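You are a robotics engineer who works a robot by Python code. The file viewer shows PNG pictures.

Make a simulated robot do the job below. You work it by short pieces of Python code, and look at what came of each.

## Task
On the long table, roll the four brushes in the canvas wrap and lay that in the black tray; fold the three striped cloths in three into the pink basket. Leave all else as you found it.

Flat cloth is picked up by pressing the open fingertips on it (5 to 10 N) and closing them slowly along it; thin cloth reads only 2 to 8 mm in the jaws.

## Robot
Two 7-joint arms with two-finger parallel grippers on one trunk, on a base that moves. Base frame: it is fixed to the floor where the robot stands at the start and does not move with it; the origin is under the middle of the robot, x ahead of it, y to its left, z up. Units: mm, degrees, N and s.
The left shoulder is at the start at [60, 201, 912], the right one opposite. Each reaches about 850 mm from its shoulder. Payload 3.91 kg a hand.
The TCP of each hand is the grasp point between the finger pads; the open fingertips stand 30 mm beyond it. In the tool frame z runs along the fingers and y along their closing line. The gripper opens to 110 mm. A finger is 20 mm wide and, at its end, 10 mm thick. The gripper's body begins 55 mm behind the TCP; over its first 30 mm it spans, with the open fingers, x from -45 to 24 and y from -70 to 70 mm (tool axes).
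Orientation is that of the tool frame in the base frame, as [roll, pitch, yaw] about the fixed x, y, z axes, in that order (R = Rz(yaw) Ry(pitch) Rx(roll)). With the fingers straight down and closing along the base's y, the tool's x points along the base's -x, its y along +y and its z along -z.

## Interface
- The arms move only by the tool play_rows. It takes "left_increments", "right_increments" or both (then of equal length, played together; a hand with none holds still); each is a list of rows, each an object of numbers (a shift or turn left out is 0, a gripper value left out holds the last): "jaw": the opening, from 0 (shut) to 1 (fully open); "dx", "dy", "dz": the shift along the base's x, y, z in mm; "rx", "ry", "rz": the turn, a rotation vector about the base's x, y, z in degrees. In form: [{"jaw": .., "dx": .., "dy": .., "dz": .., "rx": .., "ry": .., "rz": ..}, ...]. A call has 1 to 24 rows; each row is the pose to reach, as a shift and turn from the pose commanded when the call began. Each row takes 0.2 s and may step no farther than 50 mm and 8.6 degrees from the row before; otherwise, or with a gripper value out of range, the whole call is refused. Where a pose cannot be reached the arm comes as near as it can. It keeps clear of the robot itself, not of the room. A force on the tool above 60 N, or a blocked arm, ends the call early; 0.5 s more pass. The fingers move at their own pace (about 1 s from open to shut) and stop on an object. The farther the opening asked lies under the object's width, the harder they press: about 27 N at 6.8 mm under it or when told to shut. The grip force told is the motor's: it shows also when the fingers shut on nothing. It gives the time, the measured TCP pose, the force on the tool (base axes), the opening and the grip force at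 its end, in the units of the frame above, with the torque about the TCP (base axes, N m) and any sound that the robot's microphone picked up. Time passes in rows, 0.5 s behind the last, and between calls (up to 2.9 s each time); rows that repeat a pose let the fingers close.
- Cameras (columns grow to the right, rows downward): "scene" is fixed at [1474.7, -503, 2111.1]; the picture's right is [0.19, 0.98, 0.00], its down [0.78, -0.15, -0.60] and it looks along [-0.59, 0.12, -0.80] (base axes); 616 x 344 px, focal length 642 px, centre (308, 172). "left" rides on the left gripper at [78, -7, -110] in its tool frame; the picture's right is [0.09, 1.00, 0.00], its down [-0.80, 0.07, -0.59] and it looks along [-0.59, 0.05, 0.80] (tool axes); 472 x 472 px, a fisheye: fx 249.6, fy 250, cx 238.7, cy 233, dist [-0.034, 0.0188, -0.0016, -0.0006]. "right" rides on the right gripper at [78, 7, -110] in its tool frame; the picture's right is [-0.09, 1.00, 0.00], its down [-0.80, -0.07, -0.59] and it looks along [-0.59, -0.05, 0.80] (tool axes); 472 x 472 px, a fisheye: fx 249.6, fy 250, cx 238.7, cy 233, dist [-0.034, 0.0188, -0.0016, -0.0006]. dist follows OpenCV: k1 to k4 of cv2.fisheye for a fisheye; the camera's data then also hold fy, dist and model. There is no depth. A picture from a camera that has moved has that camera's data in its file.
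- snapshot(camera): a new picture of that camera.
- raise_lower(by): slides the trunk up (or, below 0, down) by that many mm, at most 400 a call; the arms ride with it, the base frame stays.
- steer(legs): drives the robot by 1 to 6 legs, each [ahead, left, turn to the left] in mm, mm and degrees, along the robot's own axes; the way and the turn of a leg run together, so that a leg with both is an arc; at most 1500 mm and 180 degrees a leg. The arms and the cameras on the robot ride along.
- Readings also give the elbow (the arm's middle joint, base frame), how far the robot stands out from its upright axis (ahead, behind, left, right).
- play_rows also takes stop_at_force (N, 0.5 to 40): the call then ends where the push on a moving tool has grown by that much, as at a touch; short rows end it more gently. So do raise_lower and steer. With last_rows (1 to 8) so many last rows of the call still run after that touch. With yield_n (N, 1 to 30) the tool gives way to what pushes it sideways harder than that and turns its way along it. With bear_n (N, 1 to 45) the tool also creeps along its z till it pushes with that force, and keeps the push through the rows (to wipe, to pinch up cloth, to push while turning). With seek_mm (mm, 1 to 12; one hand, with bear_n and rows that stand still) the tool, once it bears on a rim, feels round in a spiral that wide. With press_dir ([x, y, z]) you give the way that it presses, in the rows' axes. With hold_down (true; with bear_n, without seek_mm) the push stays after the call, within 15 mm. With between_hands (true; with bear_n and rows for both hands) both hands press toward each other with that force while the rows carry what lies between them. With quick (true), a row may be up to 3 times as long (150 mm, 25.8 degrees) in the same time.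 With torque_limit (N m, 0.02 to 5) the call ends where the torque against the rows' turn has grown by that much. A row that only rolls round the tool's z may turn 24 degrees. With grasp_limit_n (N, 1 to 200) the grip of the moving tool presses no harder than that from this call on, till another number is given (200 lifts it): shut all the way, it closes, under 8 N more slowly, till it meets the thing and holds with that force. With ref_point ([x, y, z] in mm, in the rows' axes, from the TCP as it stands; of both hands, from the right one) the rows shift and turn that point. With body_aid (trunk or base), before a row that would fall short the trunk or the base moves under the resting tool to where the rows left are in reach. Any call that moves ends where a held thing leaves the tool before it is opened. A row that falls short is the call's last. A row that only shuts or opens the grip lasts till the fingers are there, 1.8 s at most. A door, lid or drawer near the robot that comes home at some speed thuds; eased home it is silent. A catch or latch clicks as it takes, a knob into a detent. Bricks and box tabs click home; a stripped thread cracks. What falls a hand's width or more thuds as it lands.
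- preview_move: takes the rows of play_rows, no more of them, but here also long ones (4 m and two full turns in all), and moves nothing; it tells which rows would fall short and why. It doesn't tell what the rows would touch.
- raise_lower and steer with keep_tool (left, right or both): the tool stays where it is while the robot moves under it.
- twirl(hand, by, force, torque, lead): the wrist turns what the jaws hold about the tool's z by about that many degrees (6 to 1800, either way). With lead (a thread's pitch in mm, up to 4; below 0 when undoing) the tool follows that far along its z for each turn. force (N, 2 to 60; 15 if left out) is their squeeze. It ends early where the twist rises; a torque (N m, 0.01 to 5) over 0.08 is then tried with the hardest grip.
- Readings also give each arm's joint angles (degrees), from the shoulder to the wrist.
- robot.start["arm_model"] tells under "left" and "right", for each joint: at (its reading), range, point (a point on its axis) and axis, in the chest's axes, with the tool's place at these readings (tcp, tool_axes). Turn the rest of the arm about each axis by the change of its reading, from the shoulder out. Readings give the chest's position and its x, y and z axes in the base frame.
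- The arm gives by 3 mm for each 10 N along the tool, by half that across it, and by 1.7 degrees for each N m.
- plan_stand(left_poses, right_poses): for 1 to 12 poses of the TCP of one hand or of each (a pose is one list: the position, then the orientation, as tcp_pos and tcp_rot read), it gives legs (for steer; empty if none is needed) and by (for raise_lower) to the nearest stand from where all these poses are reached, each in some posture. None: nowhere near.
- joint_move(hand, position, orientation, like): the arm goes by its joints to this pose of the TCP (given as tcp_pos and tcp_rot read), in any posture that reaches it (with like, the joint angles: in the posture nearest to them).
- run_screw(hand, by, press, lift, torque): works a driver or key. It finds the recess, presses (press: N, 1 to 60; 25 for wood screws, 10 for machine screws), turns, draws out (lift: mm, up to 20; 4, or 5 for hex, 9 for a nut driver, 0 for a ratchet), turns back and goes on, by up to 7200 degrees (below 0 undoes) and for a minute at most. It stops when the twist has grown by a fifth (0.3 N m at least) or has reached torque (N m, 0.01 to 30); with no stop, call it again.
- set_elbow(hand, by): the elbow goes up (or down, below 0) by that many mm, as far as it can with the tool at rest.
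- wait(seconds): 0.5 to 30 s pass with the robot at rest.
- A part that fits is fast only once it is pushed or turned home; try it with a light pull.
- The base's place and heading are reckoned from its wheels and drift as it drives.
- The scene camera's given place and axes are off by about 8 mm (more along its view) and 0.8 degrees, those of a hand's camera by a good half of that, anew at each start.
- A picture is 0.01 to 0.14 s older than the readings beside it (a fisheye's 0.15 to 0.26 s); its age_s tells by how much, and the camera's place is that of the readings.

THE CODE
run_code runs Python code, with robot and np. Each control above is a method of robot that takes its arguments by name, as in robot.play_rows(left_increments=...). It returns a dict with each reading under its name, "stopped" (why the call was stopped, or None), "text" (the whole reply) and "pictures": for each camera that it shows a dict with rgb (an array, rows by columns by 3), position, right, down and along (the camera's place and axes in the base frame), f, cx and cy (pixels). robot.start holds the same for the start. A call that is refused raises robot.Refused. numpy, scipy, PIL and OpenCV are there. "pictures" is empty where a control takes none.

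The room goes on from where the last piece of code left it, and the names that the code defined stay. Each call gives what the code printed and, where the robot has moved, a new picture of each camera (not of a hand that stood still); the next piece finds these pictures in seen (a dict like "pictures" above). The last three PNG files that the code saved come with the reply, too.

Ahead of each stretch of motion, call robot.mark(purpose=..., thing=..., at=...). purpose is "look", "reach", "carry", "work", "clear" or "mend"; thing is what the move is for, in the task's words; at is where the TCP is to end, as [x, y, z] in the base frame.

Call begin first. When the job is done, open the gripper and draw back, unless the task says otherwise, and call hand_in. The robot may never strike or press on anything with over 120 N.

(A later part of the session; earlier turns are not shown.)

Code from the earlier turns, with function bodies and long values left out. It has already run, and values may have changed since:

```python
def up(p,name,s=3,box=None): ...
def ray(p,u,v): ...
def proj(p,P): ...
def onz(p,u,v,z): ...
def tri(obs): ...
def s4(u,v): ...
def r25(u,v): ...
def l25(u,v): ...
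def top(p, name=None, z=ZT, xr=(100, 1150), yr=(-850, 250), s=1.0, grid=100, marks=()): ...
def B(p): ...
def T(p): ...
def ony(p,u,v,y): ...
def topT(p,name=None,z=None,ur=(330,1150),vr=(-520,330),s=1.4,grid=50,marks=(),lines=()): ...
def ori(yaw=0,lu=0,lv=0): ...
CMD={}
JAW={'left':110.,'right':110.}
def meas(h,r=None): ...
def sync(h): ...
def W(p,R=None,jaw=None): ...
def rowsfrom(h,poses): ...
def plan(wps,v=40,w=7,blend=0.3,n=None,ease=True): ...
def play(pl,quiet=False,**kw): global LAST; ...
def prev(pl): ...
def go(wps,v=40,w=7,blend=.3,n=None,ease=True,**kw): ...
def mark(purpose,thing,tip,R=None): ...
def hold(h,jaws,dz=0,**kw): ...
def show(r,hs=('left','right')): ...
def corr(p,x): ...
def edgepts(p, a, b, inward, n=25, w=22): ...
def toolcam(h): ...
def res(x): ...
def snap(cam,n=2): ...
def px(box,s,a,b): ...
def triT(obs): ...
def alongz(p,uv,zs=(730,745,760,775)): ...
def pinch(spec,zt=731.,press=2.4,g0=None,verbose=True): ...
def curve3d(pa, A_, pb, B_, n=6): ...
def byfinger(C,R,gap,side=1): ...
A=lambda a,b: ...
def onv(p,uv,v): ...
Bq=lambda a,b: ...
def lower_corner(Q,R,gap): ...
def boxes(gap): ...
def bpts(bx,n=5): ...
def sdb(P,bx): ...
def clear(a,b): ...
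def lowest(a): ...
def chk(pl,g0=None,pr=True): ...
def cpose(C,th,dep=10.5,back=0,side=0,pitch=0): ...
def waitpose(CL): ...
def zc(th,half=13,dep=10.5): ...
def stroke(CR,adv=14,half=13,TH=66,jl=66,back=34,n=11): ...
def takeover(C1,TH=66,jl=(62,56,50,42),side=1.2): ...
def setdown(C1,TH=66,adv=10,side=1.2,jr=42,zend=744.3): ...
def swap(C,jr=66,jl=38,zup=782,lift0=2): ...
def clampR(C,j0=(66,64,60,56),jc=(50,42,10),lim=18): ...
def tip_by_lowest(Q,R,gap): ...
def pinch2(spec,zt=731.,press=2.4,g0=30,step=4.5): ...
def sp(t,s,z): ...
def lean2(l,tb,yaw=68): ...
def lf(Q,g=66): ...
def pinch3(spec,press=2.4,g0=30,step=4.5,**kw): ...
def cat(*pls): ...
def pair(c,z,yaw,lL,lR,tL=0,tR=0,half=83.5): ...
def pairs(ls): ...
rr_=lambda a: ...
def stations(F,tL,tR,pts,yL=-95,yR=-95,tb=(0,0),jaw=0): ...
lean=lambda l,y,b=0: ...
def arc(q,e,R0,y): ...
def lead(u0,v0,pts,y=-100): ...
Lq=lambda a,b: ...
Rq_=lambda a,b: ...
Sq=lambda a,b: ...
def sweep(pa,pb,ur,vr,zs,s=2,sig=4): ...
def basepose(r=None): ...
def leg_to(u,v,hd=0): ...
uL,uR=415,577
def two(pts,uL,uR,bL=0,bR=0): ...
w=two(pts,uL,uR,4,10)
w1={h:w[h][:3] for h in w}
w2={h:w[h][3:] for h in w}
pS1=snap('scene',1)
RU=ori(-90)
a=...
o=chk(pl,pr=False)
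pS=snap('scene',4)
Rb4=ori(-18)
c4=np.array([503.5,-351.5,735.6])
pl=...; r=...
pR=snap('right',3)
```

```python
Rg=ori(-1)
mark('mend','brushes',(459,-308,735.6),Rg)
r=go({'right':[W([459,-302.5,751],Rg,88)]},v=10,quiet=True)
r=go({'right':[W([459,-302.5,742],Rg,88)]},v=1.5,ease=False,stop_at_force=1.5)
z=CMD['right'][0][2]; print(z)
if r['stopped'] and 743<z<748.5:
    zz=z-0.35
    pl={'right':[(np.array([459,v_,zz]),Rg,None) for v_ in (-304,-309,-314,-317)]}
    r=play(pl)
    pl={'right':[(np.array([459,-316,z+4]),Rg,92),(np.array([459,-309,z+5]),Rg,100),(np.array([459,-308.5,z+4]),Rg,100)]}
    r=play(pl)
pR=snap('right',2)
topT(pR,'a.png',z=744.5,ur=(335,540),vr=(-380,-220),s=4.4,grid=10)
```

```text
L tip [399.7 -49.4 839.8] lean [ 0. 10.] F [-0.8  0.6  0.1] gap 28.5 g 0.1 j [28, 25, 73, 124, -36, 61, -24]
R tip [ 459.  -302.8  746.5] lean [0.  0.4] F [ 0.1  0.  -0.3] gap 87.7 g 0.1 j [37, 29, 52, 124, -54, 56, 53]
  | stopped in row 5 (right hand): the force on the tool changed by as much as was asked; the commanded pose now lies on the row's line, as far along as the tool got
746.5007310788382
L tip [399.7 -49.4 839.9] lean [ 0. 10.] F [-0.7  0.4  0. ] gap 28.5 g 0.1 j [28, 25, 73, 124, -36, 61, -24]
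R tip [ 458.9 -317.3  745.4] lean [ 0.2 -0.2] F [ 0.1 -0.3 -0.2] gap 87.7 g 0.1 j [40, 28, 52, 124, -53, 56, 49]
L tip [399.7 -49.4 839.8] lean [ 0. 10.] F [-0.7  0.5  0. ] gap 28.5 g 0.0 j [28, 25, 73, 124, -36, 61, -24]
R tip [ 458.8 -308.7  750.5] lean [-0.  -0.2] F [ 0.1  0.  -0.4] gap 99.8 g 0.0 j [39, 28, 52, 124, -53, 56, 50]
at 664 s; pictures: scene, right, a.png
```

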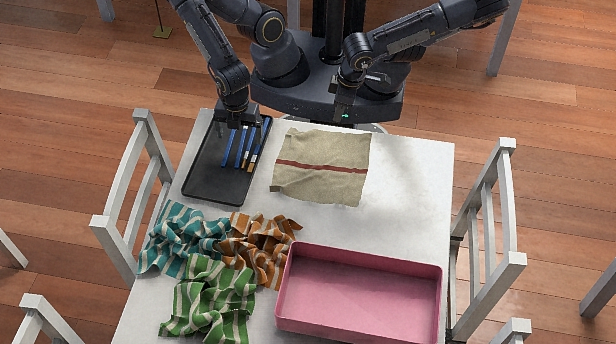

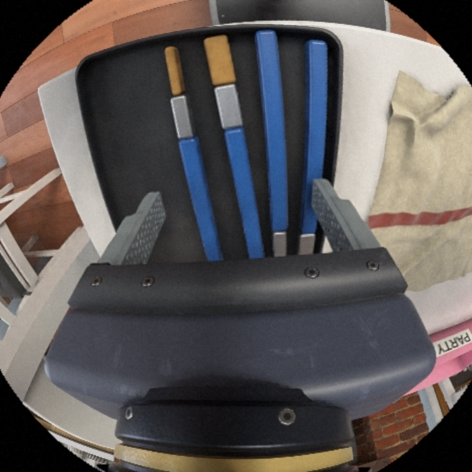

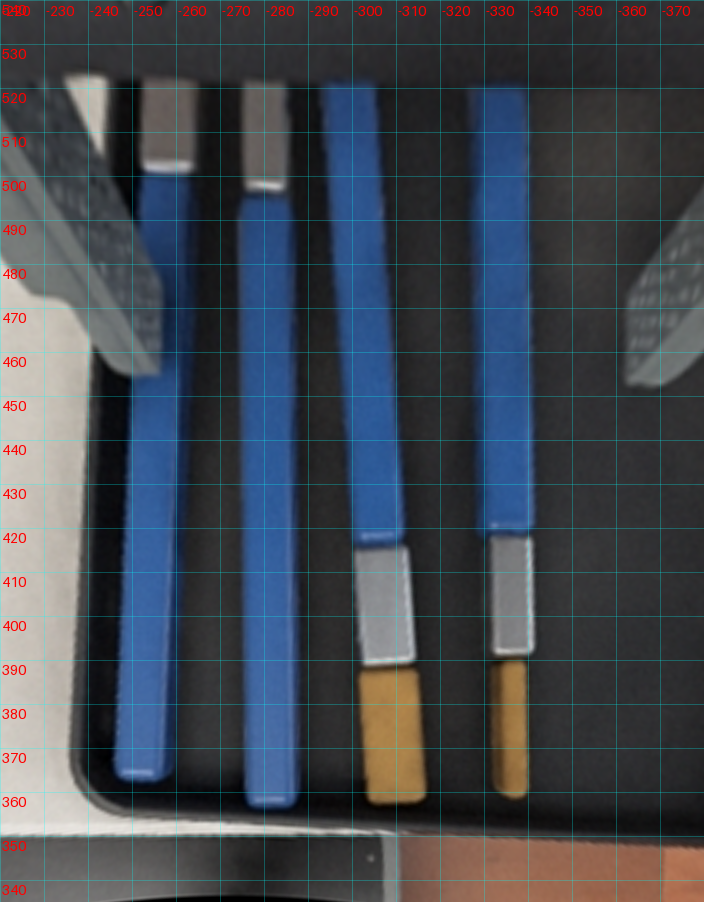

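```python
pl={'right':[(np.array([459,v_,z_]),Rg,None) for v_,z_ in ((-310.5,746.5),(-310.5,744.8),(-311,744.5),(-315,744.5),(-320,744.5),(-324,744.5))]}
r=play(pl)
pR=snap('right',1)
topT(pR,'a.png',z=744.5,ur=(335,540),vr=(-380,-220),s=4.4,grid=10)
```

```text
L tip [399.6 -49.4 839.9] lean [ 0. 10.] F [-0.9  0.4  0. ] gap 28.5 g 0.1 j [28, 25, 73, 124, -36, 61, -24]
R tip [ 458.4 -323.9  745.3] lean [-0.  -0.6] F [0.2 0.1 2.3] gap 99.8 g 0.1 j [42, 27, 52, 124, -53, 54, 47]
at 665 s; pictures: scene, right, a.png
```

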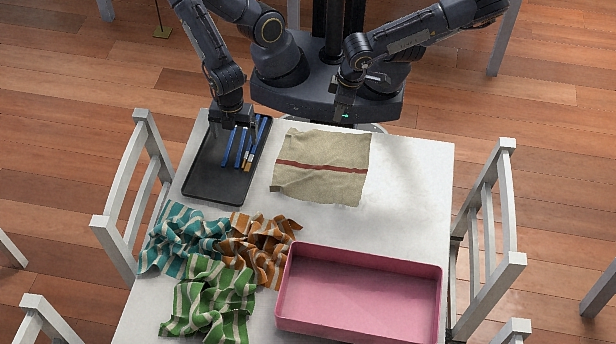

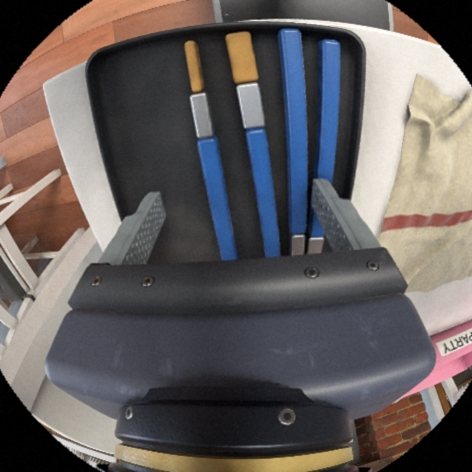

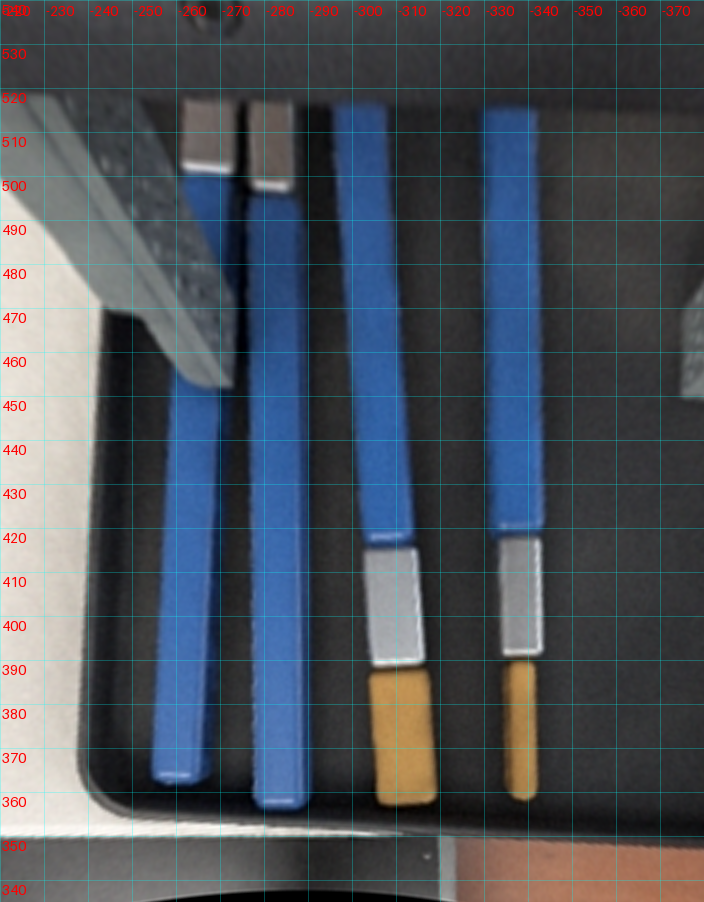

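```python
cg=np.array([459,-307.8,735.6])
pl={'right':[(np.array([459,v_,z_]),Rg,None) for v_,z_ in ((-322,750),(-310,751),(-307.8,749),(-307.8,743),(-307.8,738),(-307.8,735.8))]}
r=play(pl,quiet=True)
if abs(r['right_force'][2])<3 and not r['stopped']:
    r=play({'right':[(cg+[.5*i,.8*i,0],Rg,j) for i,j in enumerate((90,80,70,60,52,30))]},grasp_limit_n=22)
else: show(r)
pR=snap('right',1); pL=snap('left',3)
topT(pR,'a.png',z=744.5,ur=(335,540),vr=(-380,-220),s=4.4,grid=10)
topT(pL,'b.png',z=732,ur=(340,660),vr=(-230,80),s=3,grid=20)
```

```text
L tip [399.1 -48.8 839.8] lean [-0.1 10. ] F [-0.7  0.5  0. ] gap 28.5 g 0.0 j [28, 25, 72, 124, -36, 61, -24]
R tip [ 459.2 -303.6  742.3] lean [-0.1 -2. ] F [-2.6  2.3 20.5] gap 100.5 g 1.5 j [39, 30, 52, 124, -54, 54, 50]
at 668 s; pictures: scene, right, a.png, b.png
```

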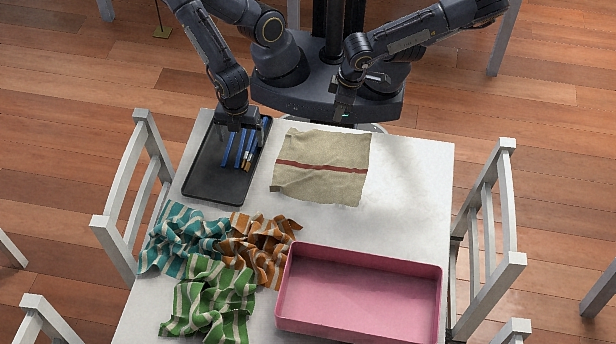

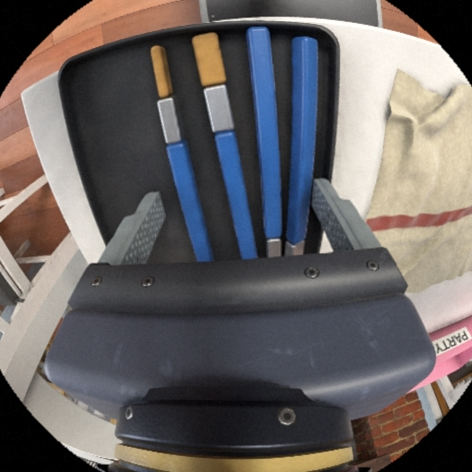

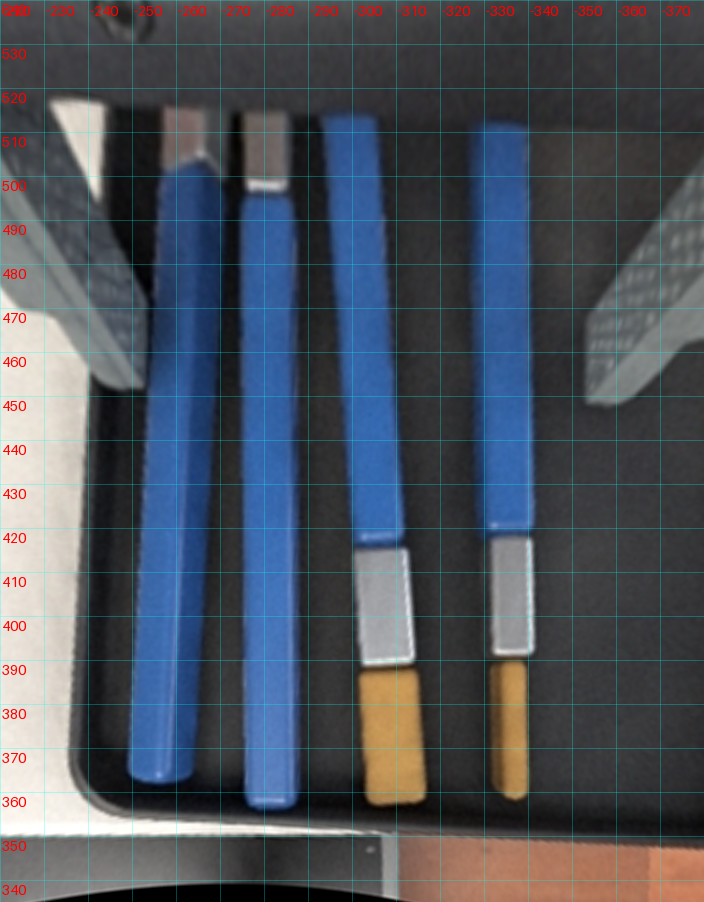

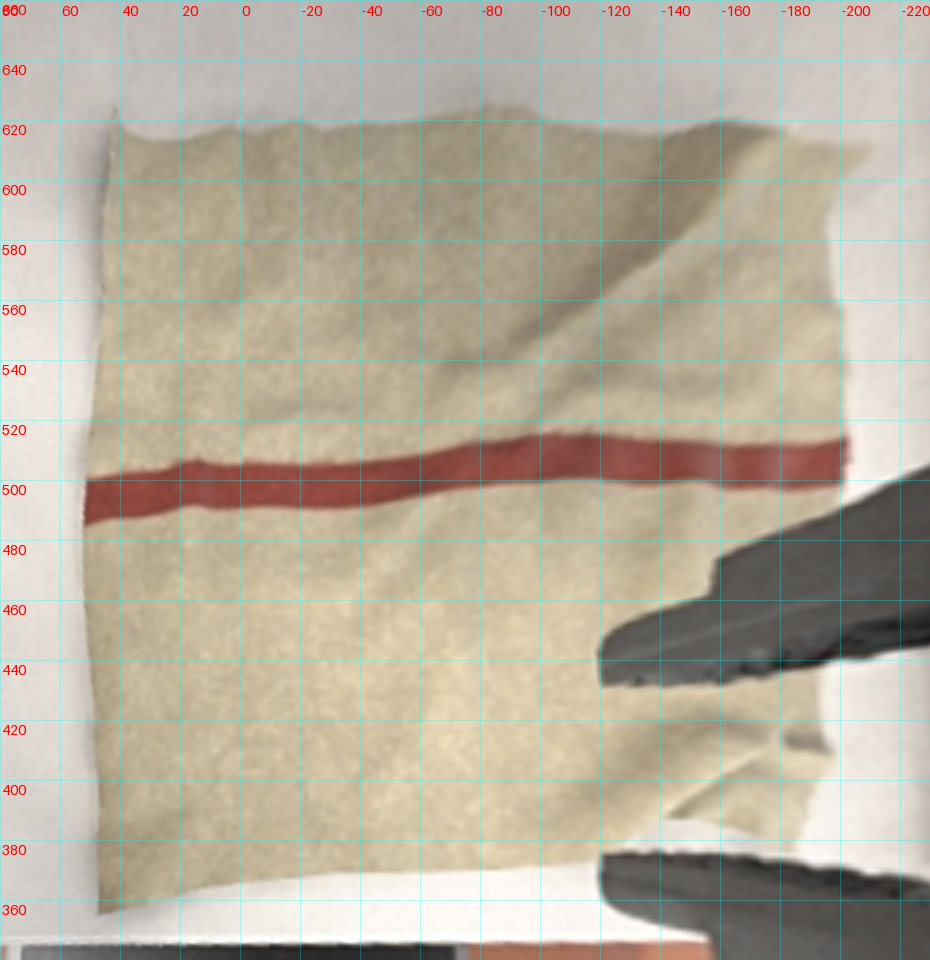

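```python
pl={'right':[(np.array([459,v_,z_]),Rg,None) for v_,z_ in ((-305.5,743),(-305,746.3),(-308,746.3),(-311,745.5))]}
r=play(pl)
r=go({'right':[W([459,-311.5,735.8],Rg)]},v=3,ease=False,stop_at_force=4)
pR=snap('right',1)
topT(pR,'a.png',z=744.5,ur=(335,540),vr=(-380,-220),s=4.4,grid=10)
```

```text
L tip [399.7 -49.4 840. ] lean [ 0. 10.] F [-0.5  0.5  0.1] gap 28.5 g 0.1 j [28, 25, 73, 124, -36, 61, -24]
R tip [ 459.1 -311.3  745.6] lean [-0.  -0.2] F [ 0.3 -0.1 -0.5] gap 99.8 g 0.1 j [39, 28, 51, 124, -54, 55, 50]
L tip [399.7 -49.4 839.9] lean [ 0. 10.] F [-0.5  0.5  0.1] gap 28.5 g 0.0 j [28, 25, 73, 124, -36, 61, -24]
R tip [ 459.  -312.1  735.1] lean [-0.  -0.2] F [ 0.5 -0.2 -0.4] gap 99.8 g 0.1 j [38, 30, 50, 125, -56, 54, 51]
at 670 s; pictures: scene, right, a.png
```

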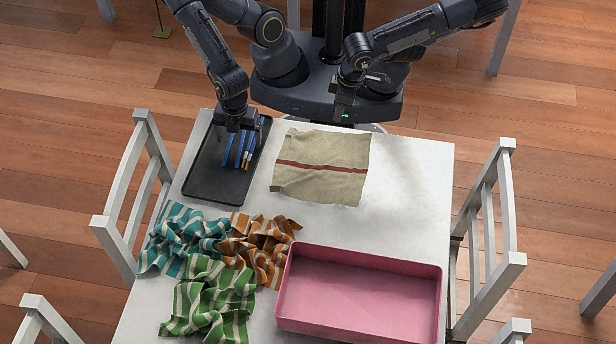

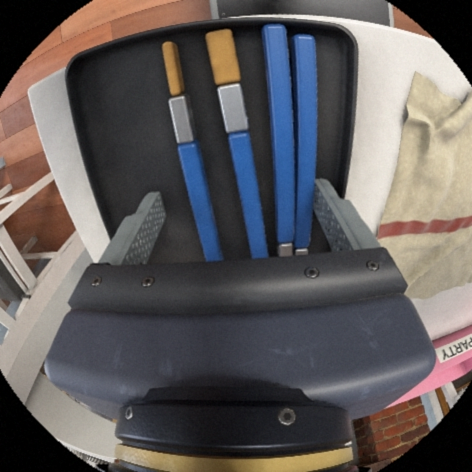

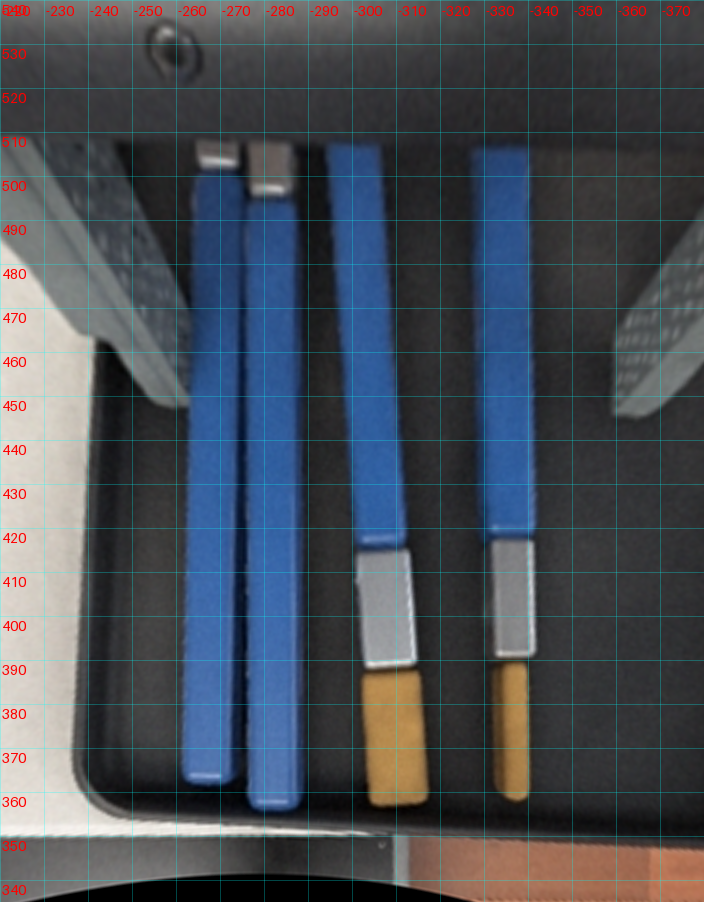

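```python
Rg=ori(0)
cg=np.array([459,-311.5,735.7])
js=(90,80,70,60,52,30)
r=play({'right':[(cg+[.6*(i+1),min(2.5*(i+1),12),0],Rg,j) for i,j in enumerate(js)]},grasp_limit_n=22)
pR=snap('right',1); up(pR,'a.png',2)
if 44<r['right_finger_gap']<52:
    p=CMD['right'][0]; pe=np.array([504,-106,733.6]); Re=ori(-2)
    mark('carry','brushes',pe,Re)
    pl=plan({'right':[W(p+[6,0,8],Rg),W(p+[14,12,32],Rg),W([498,-150,772],Re),W(pe+[0,0,22],Re),W(pe+[0,0,5],Re)],
             'left':[W([399,-42,841],ori(-90,0,10)),W([397,-20,842],ori(-90,0,10)),W([392,45,845],ori(-90,0,10)),W([390,52,845],ori(-90,0,10)),W([390,52,845],ori(-90,0,10))]},v=26,w=6,blend=.25)
    o=chk(pl,{'right':49},pr=False); print(o.min(0)); r=prev(pl)
    if 'every row' in r['text'] and o[:,0].min()>10:
        r=play(pl)
        pR=snap('right',2); topT(pR,'b.png',z=735,ur=(350,600),vr=(-220,20),s=3.8,grid=20)
        pL=snap('left',2); topT(pL,'c.png',z=738,ur=(340,660),vr=(-230,80),s=3,grid=20)
```

```text
L tip [399.7 -49.4 839.9] lean [ 0. 10.] F [-0.7  0.6  0.1] gap 28.5 g 0.1 j [28, 25, 73, 124, -36, 61, -24]
R tip [ 462.2 -299.7  735.7] lean [-0.  -0.3] F [-0.4  0.1  1.6] gap 46.7 g 21.3 j [36, 31, 49, 124, -56, 55, 53]
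[ 98.82861466 839.26764392 738.6       ]
preview 11 rows: every row is in reach
L tip [390.1  52.5 844.3] lean [-0.1 10. ] F [-0.6  0.4  0.2] gap 28.5 g 0.0 j [77, 20, 104, 129, -32, 65, -46]
R tip [ 503.8 -105.7  738. ] lean [-0.1  0. ] F [ 0.1 -0.1 -0.7] gap 46.7 g 20.8 j [0, 53, 45, 104, -58, 65, 78]
at 683 s; pictures: scene, right, left, a.png, b.png, c.png
```

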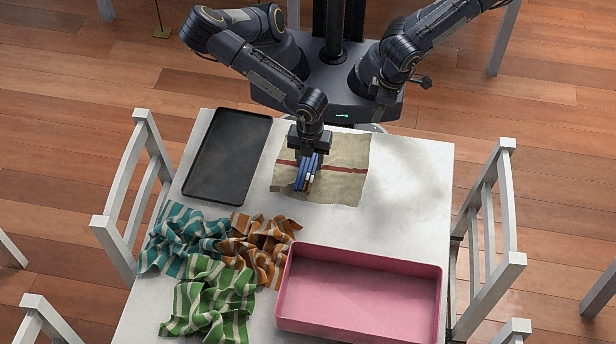

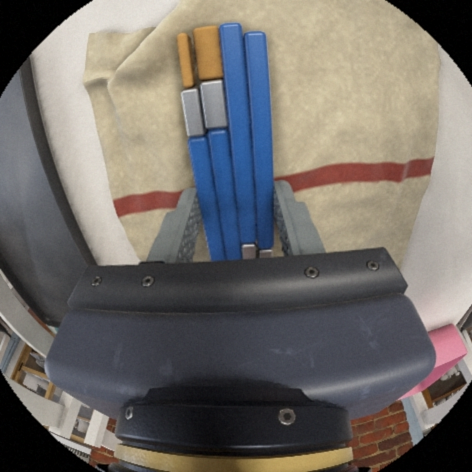

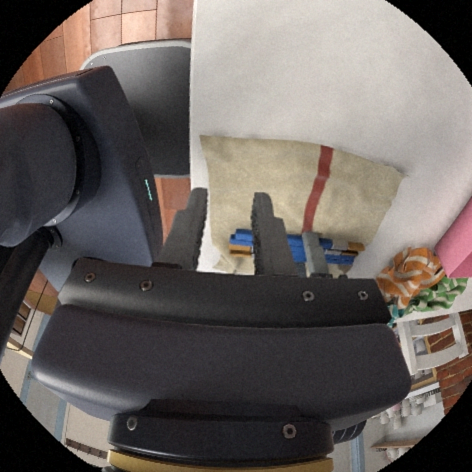

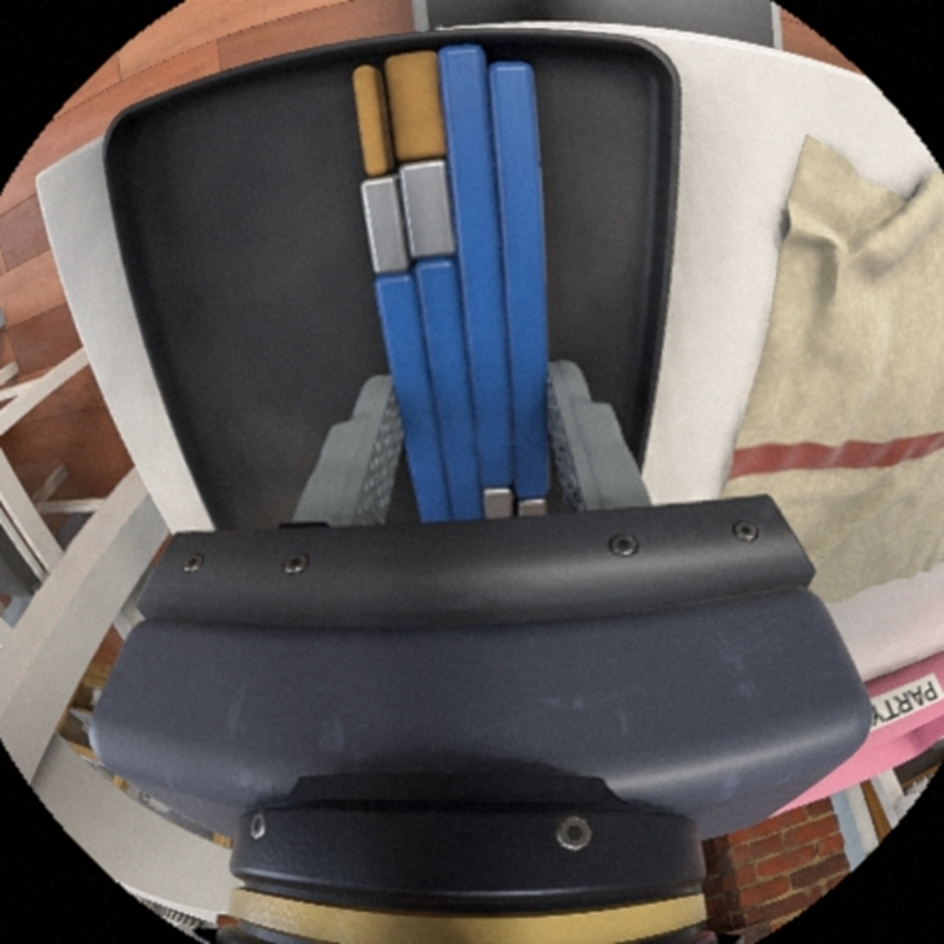

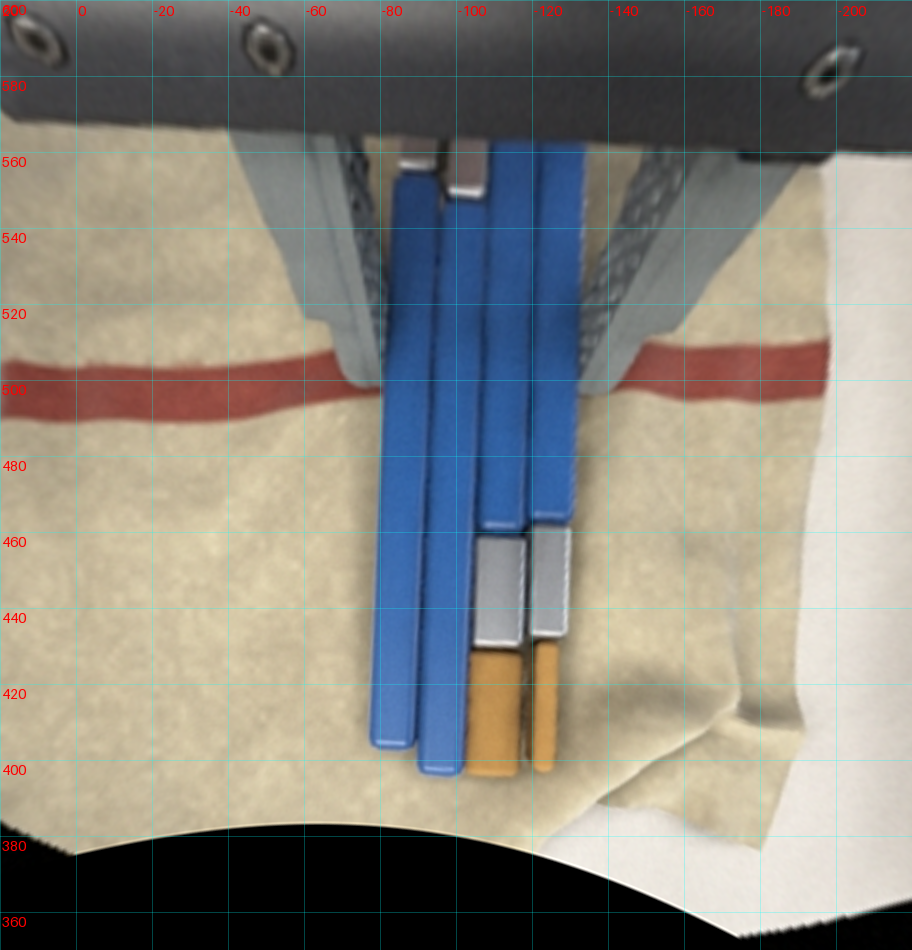

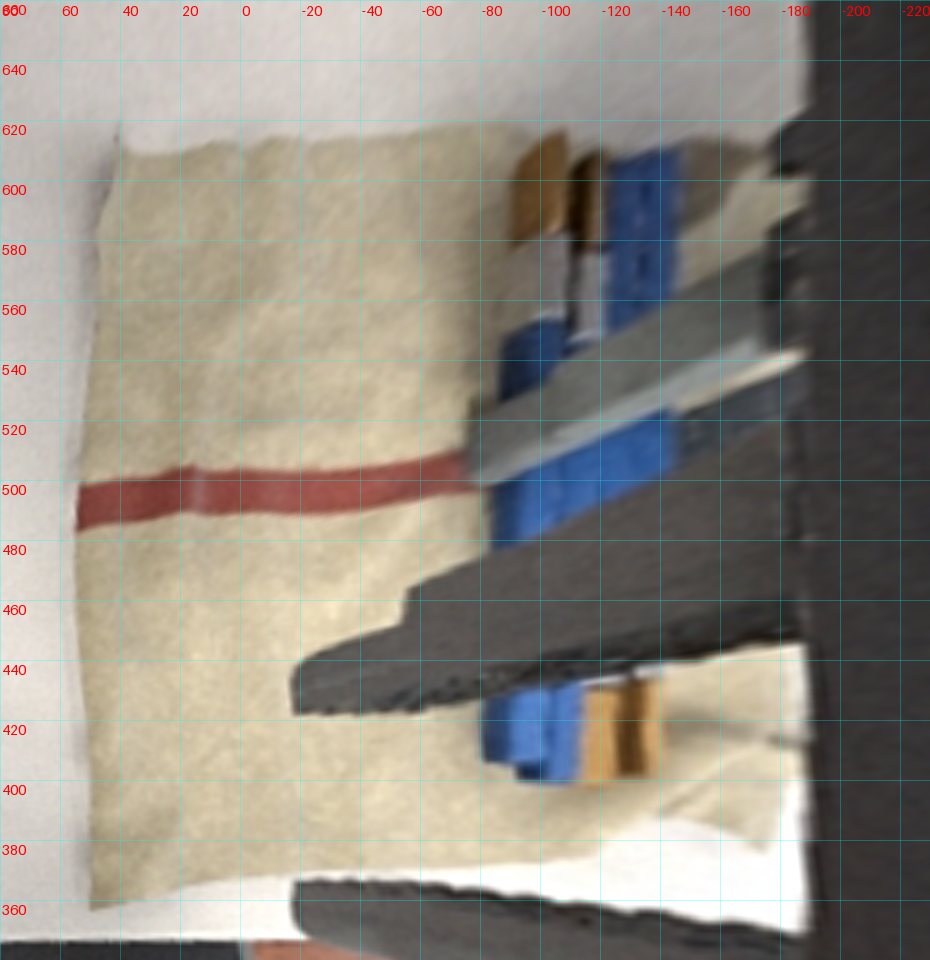

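```python
pe=np.array([499.5,-104.5,733.4])
r=go({'right':[W(pe+[0,0,3.5],Re),W(pe+[0,0,-0.6],Re)]},v=2.5,ease=False,stop_at_force=3)
p=CMD['right'][0]
mark('clear','brushes',p+[0,0,35],Re)
r=play({'right':[(p+[0,0,.6],Re,55)]},grasp_limit_n=200,quiet=True)
RLa=ori(-93); RRa=ori(-90)
mark('reach','canvas wrap',(590,-186,731),RRa)
pl=plan({'right':[W(p+[0,0,28],Re,55),W([550,-140,785],ori(-35),40),W([588,-178,780],ori(-78),28),W([592,-184,765],RRa,26)],
         'left':[W([390,45,843],ori(-90,0,10)),W([388,-30,825],ori(-91,0,8),26),W([398,-150,785],ori(-93,0,2),26),W([402,-178,765],RLa,26)]},v=36,w=8.3,blend=.3)
o=chk(pl,pr=False); print(o.min(0)); r=prev(pl)
if 'every row' in r['text'] and o[:,0].min()>8: r=play(pl)
pL=snap('left',3);pR=snap('right',3);pS=snap('scene',3)
topT(pL,'a.png',z=733,ur=(350,520),vr=(-220,-60),s=5,grid=10)
topT(pR,'b.png',z=733,ur=(480,650),vr=(-220,-60),s=5,grid=10)
```

```text
L tip [389.9  52.6 844.4] lean [-0.1 10. ] F [-0.6  0.5  0.1] gap 28.5 g 0.0 j [77, 20, 104, 129, -32, 65, -46]
R tip [ 499.7 -104.1  732.5] lean [-0.1  0. ] F [-0.1 -0.1  0.5] gap 46.7 g 20.9 j [0, 53, 44, 105, -59, 64, 79]
[ 26.48682392 765.         750.85911397]
preview 13 rows: every row is in reach
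L tip [ 401.4 -177.7  765. ] lean [-0.1 -0.1] F [-0.2 -0.1 -0.5] gap 25.3 g 0.0 j [-15, 52, 48, 110, -54, 65, 1]
R tip [ 591.7 -183.8  764.8] lean [0.  0.2] F [-0.  -0.4 -0.6] gap 27.8 g 0.0 j [0, 45, 29, 91, -44, 64, 138]
at 691 s; pictures: scene, right, left, a.png, b.png
```

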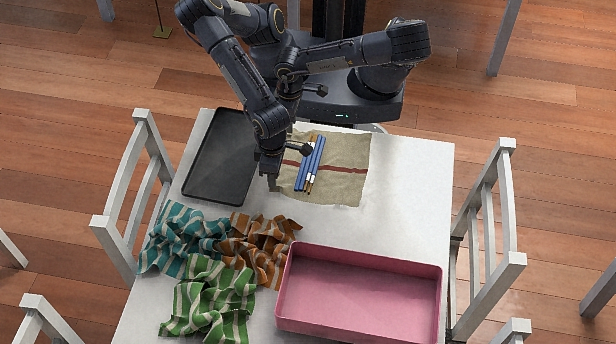

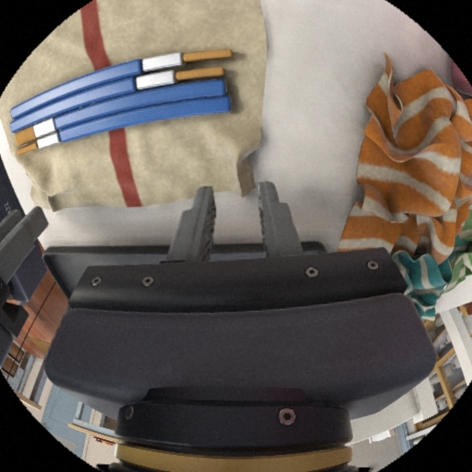

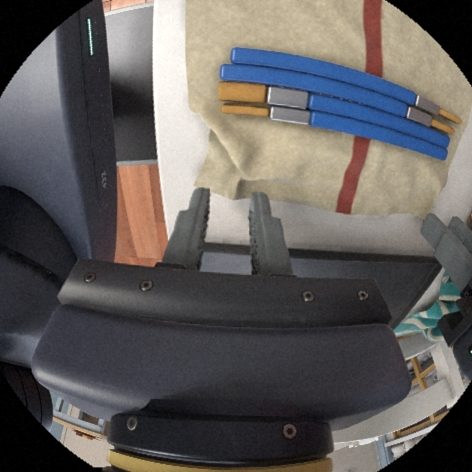

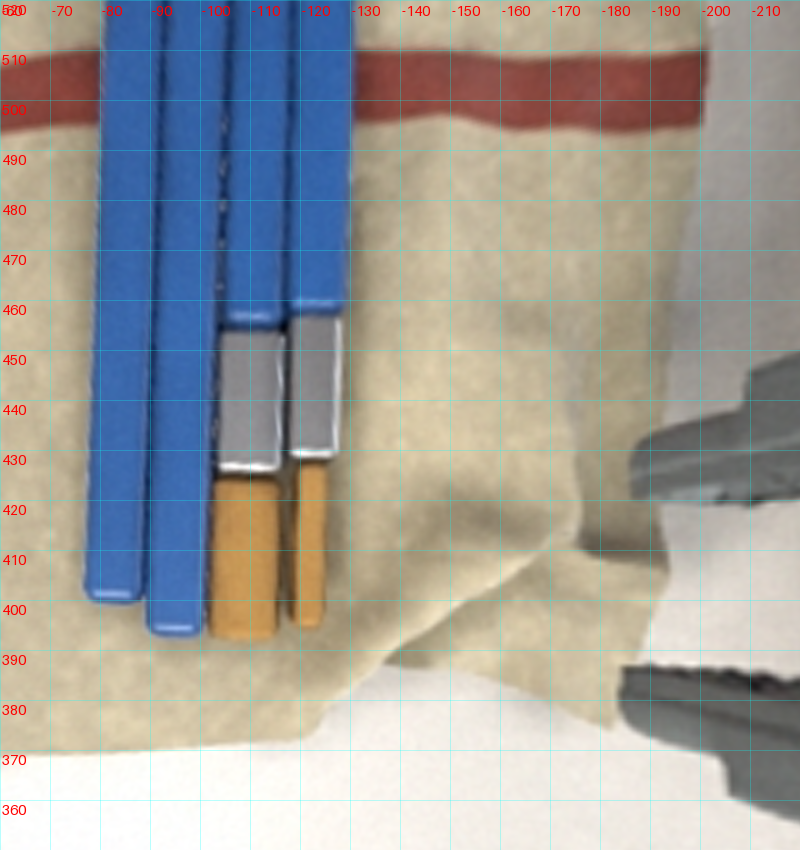

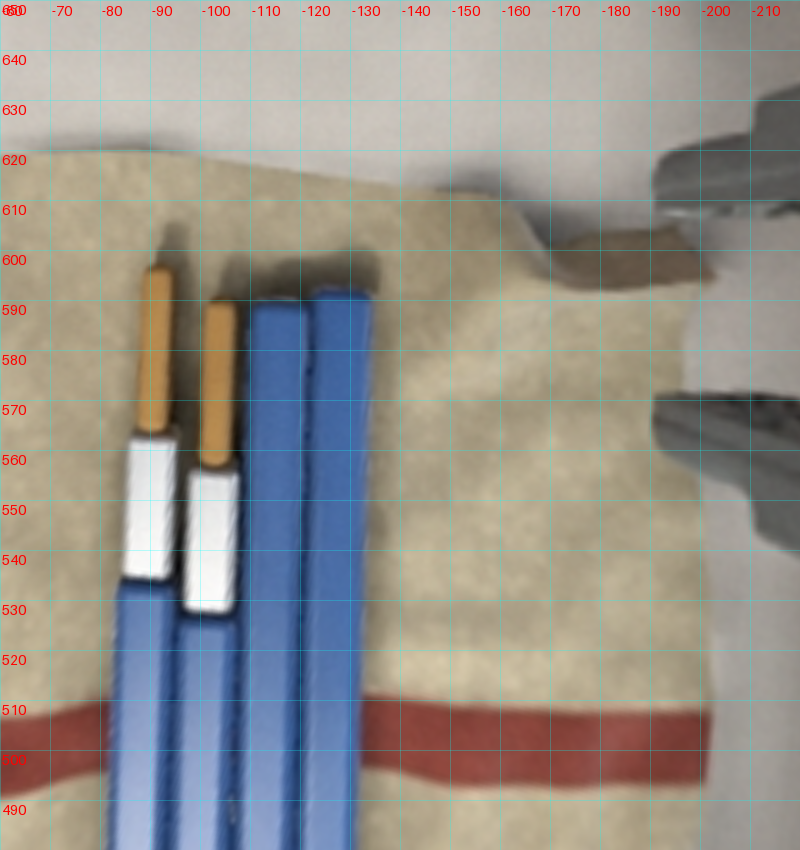

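```python
sync('left'); sync('right')
aa=np.array([np.cos(np.radians(-2)),np.sin(np.radians(-2)),0]); ee=np.array([-aa[1],aa[0],0])
RLa=ori(-96); RRa=ori(-90)
pp=pinch3({'left':(412,-181,731.2,RLa,1),'right':(582,-187,731.2,RRa,-1)},g0=25)
pa=plan({h:[W(pp[h][0][0]+[0,0,8],pp[h][0][1],25)] for h in pp},v=14,w=6)
F=np.array([500,-130,731.])
def flipw(F,tL,tR,pts,yL=(-96,-92),yR=(-90,-92),k=(1,1),bL=0):
    w={'left':[],'right':[]}
    for i,(s,z,l) in enumerate(pts):
        f=(i+1)/len(pts)
        w['left'].append(W(F+tL*aa+s*ee+[0,0,z],lean(l*k[0],yL[0]+(yL[1]-yL[0])*f,bL*f),0))
        w['right'].append(W(F+tR*aa+s*ee+[0,0,z],lean(l*k[1],yR[0]+(yR[1]-yR[0])*f,0),0))
    return w
pts=[(-50,16,3),(-36,34,10),(-15,46,20),(5,43,30),(16,33,38),(21,25,42)]
w=flipw(F,-86,84,pts)
C0=dict(CMD); J0=dict(JAW)
for h in pp: CMD[h]=pp[h][-1][:2]; JAW[h]=0
plf=plan(w,v=12,w=6,blend=.2)
CMD.update(C0); JAW.update(J0)
print(chk(cat(pa,pp),pr=False).min(0),chk(plf,{'left':2,'right':2},pr=False).min(0),len(plf['left']))
r=prev(cat(pa,pp,plf))
```

```text
[ 50.60272908 728.7        728.7       ] [ 48.04076509 734.7291077  734.7349141 ] 11
preview 23 rows: every row is in reach
at 691 s; pictures: scene
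```

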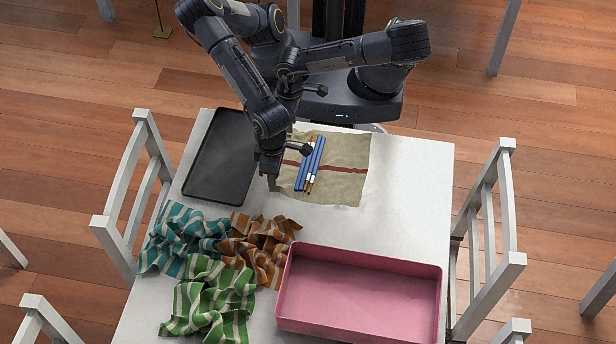

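```python
r=play(cat(pa,pp),grasp_limit_n=200)
if min(r['left_finger_gap'],r['right_finger_gap'])>1.3:
    mark('work','canvas wrap',plf['right'][-1][0],plf['right'][-1][1])
    r=play(plf)
pL=snap('left',1);pR=snap('right',1);pS=snap('scene',3)
up(pR,'a.png',3,(10,40,340,280)); up(pL,'c.png',3,(130,40,460,280)); up(pS,'s.png',6,(250,100,400,230))
```

```text
L tip [ 410.1 -181.   731.1] lean [0.3 0.4] F [-2.   1.   7.8] gap 2.6 g 3.5 j [-14, 56, 44, 110, -58, 61, -2]
R tip [ 584.2 -186.6  731.1] lean [-0.1 -0.1] F [ 1.7 -0.1  6.3] gap 2.2 g 27.0 j [2, 48, 28, 94, -47, 59, 140]
L tip [ 415.2 -105.5  755.7] lean [ 1.4 42.2] F [-2.7  1.6  2. ] gap 2.2 g 2.9 j [41, 50, 63, 133, -55, 27, -31]
R tip [ 584.7 -112.7  755.8] lean [ 1.7 42.1] F [ 0.   0.  -0.3] gap 2.2 g 26.7 j [-31, 71, 14, 63, -54, 100, 152]
at 697 s; pictures: scene, right, left, a.png, c.png, s.png
```

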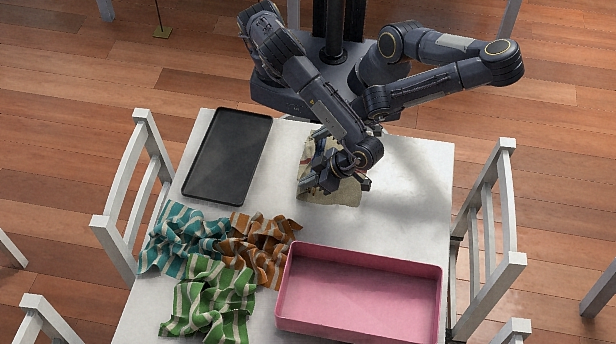

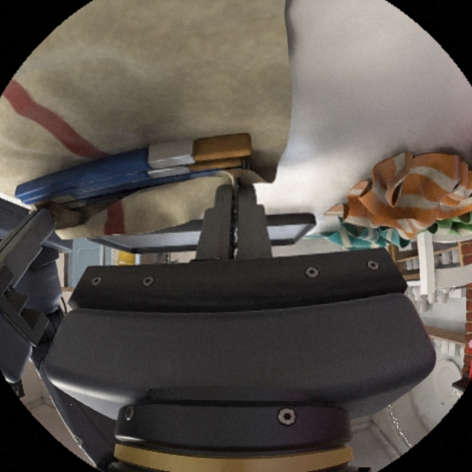

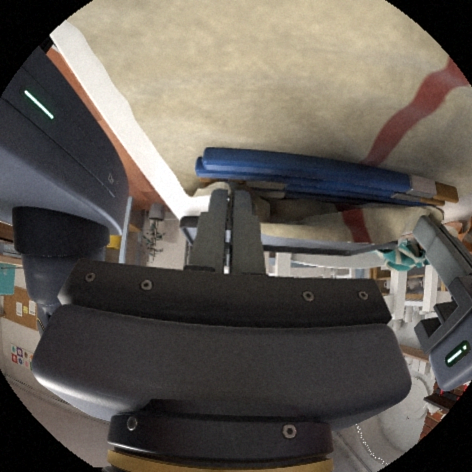

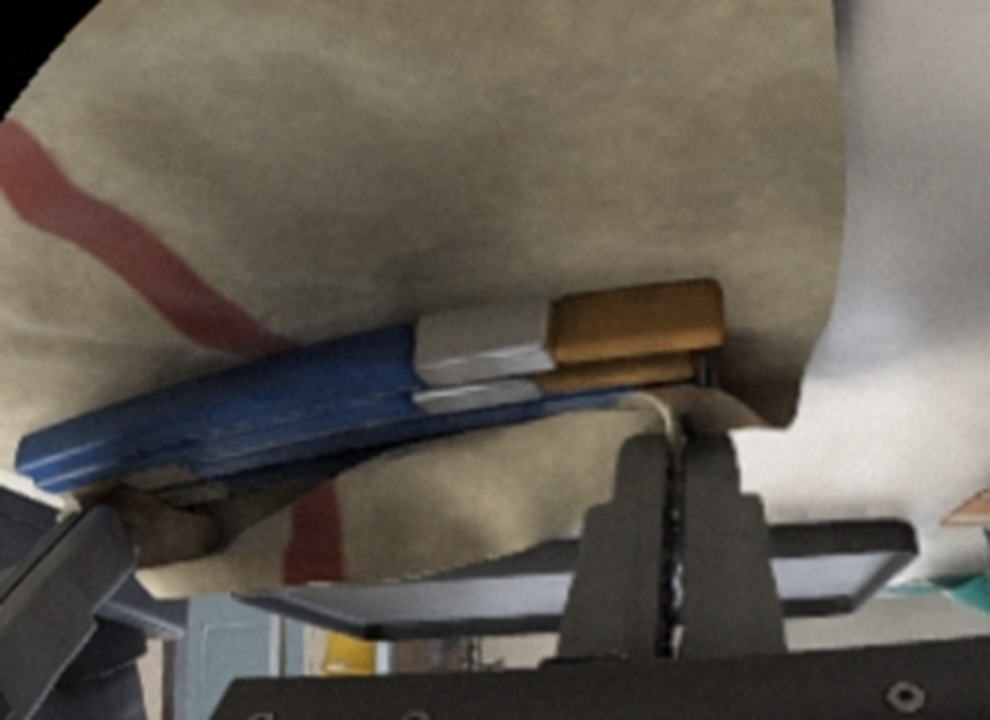

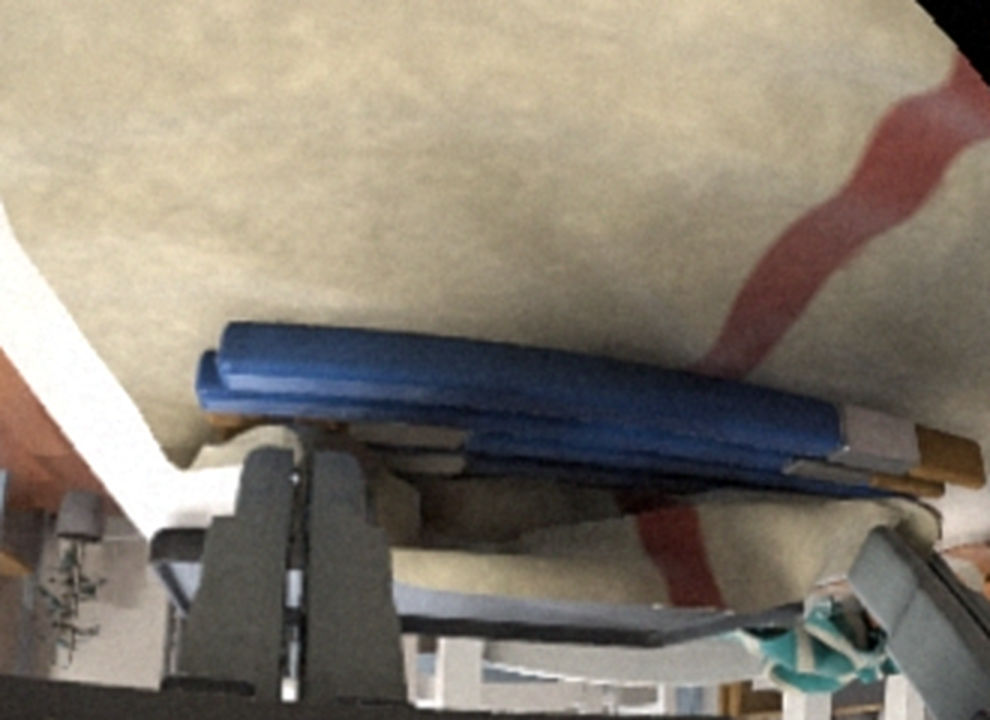

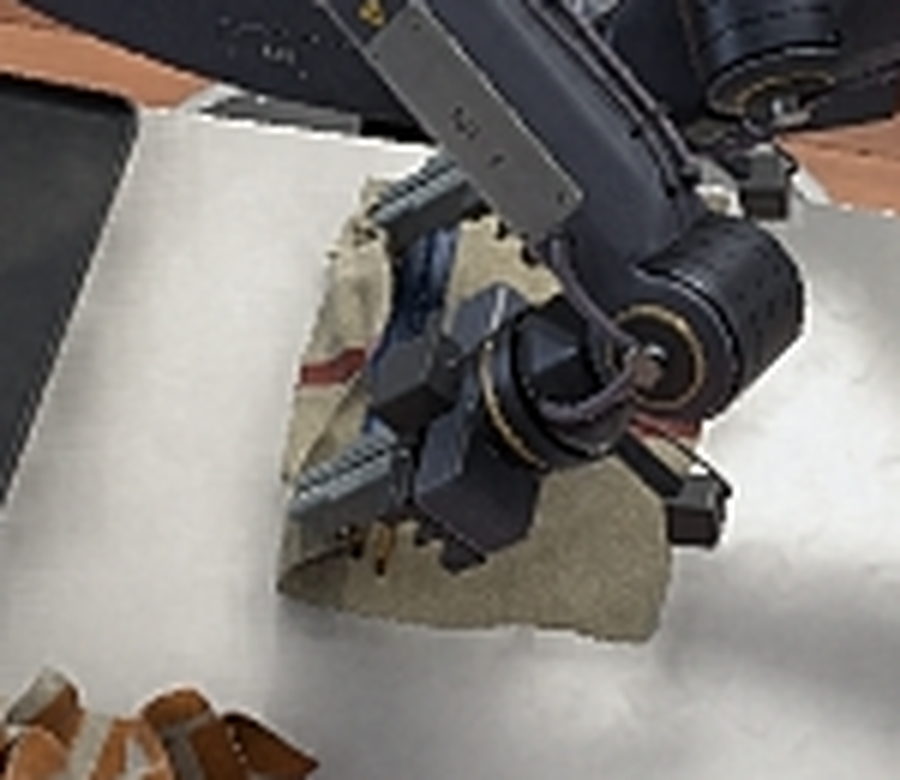

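```python
pS=snap('scene',6)
topT(pS,'a.png',z=738,ur=(350,640),vr=(-190,-20),s=3.4,grid=10)
print(T(onz(pS,296.7,198.3,736)), T(onz(pR,10+795/3,40+425/3,736)), T(onz(pL,130+178/3,40+468/3,736)))
print(triT([(pS,(296.7,198.3)),(pR,(10+792/3,40+427/3))]))
```

```text
[ 618.17341835 -116.10288387  736.        ] [ 613.25728797 -144.6242214   736.        ] [ 380.25895409 -157.61339881  736.        ]
(array([ 615.4, -117.7,  743.2]), [6.7, 6.7])
at 697 s; pictures: a.png
```

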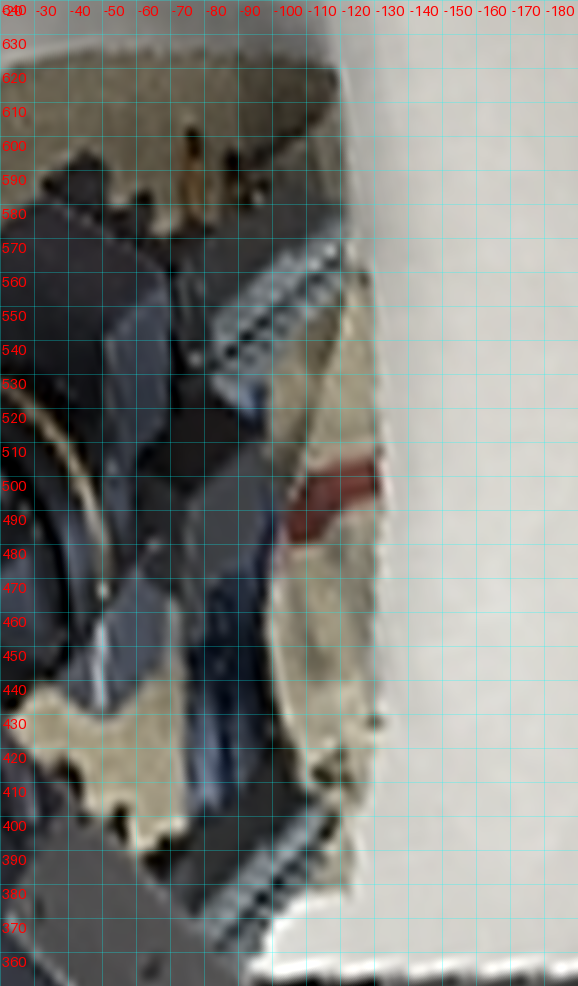

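```python
pL0,RL0=CMD['left']; pR0,RR0=CMD['right']
mark('clear','canvas wrap',(590,-70,800),ori(-90))
r=play({'left':[(pL0+[-6,2,0],RL0,18)],'right':[(pR0+[6,2,0],RR0,18)]},quiet=True)
pl=plan({'left':[W(pL0+[-7,16,4],lean(40,-92),18),W(pL0+[-8,36,22],lean(28,-92),20),W([402,-52,800],lean(10,-91),24)],
         'right':[W(pR0+[7,16,4],lean(40,-92),18),W(pR0+[8,36,22],lean(28,-92),20),W([590,-58,800],lean(10,-91),24)]},v=16,w=7,blend=.25)
o=chk(pl,pr=False); print(o.min(0),len(pl['left'])); r=prev(pl)
if 'every row' in r['text'] and o[:,0].min()>4: r=play(pl)
pL=snap('left',3);pR=snap('right',3);pS=snap('scene',5)
up(pR,'a.png',3,(10,0,340,260)); up(pL,'c.png',3,(130,0,460,260)); topT(pS,'b.png',z=740,ur=(340,650),vr=(-190,80),s=3,grid=20)
```

```text
[ 63.09772832 751.78186843 751.78186843] 7
preview 7 rows: every row is in reach
L tip [402.4 -51.8 799.8] lean [ 0.5 10.2] F [-0.8  0.4  0.3] gap 22.4 g 0.0 j [25, 32, 67, 127, -45, 57, -20]
R tip [590.2 -59.  799.7] lean [ 0.5 10.1] F [ 0.4 -0.3 -0.4] gap 23.0 g 0.1 j [-23, 58, 25, 70, -43, 82, 148]
at 700 s; pictures: scene, right, left, a.png, c.png, b.png
```

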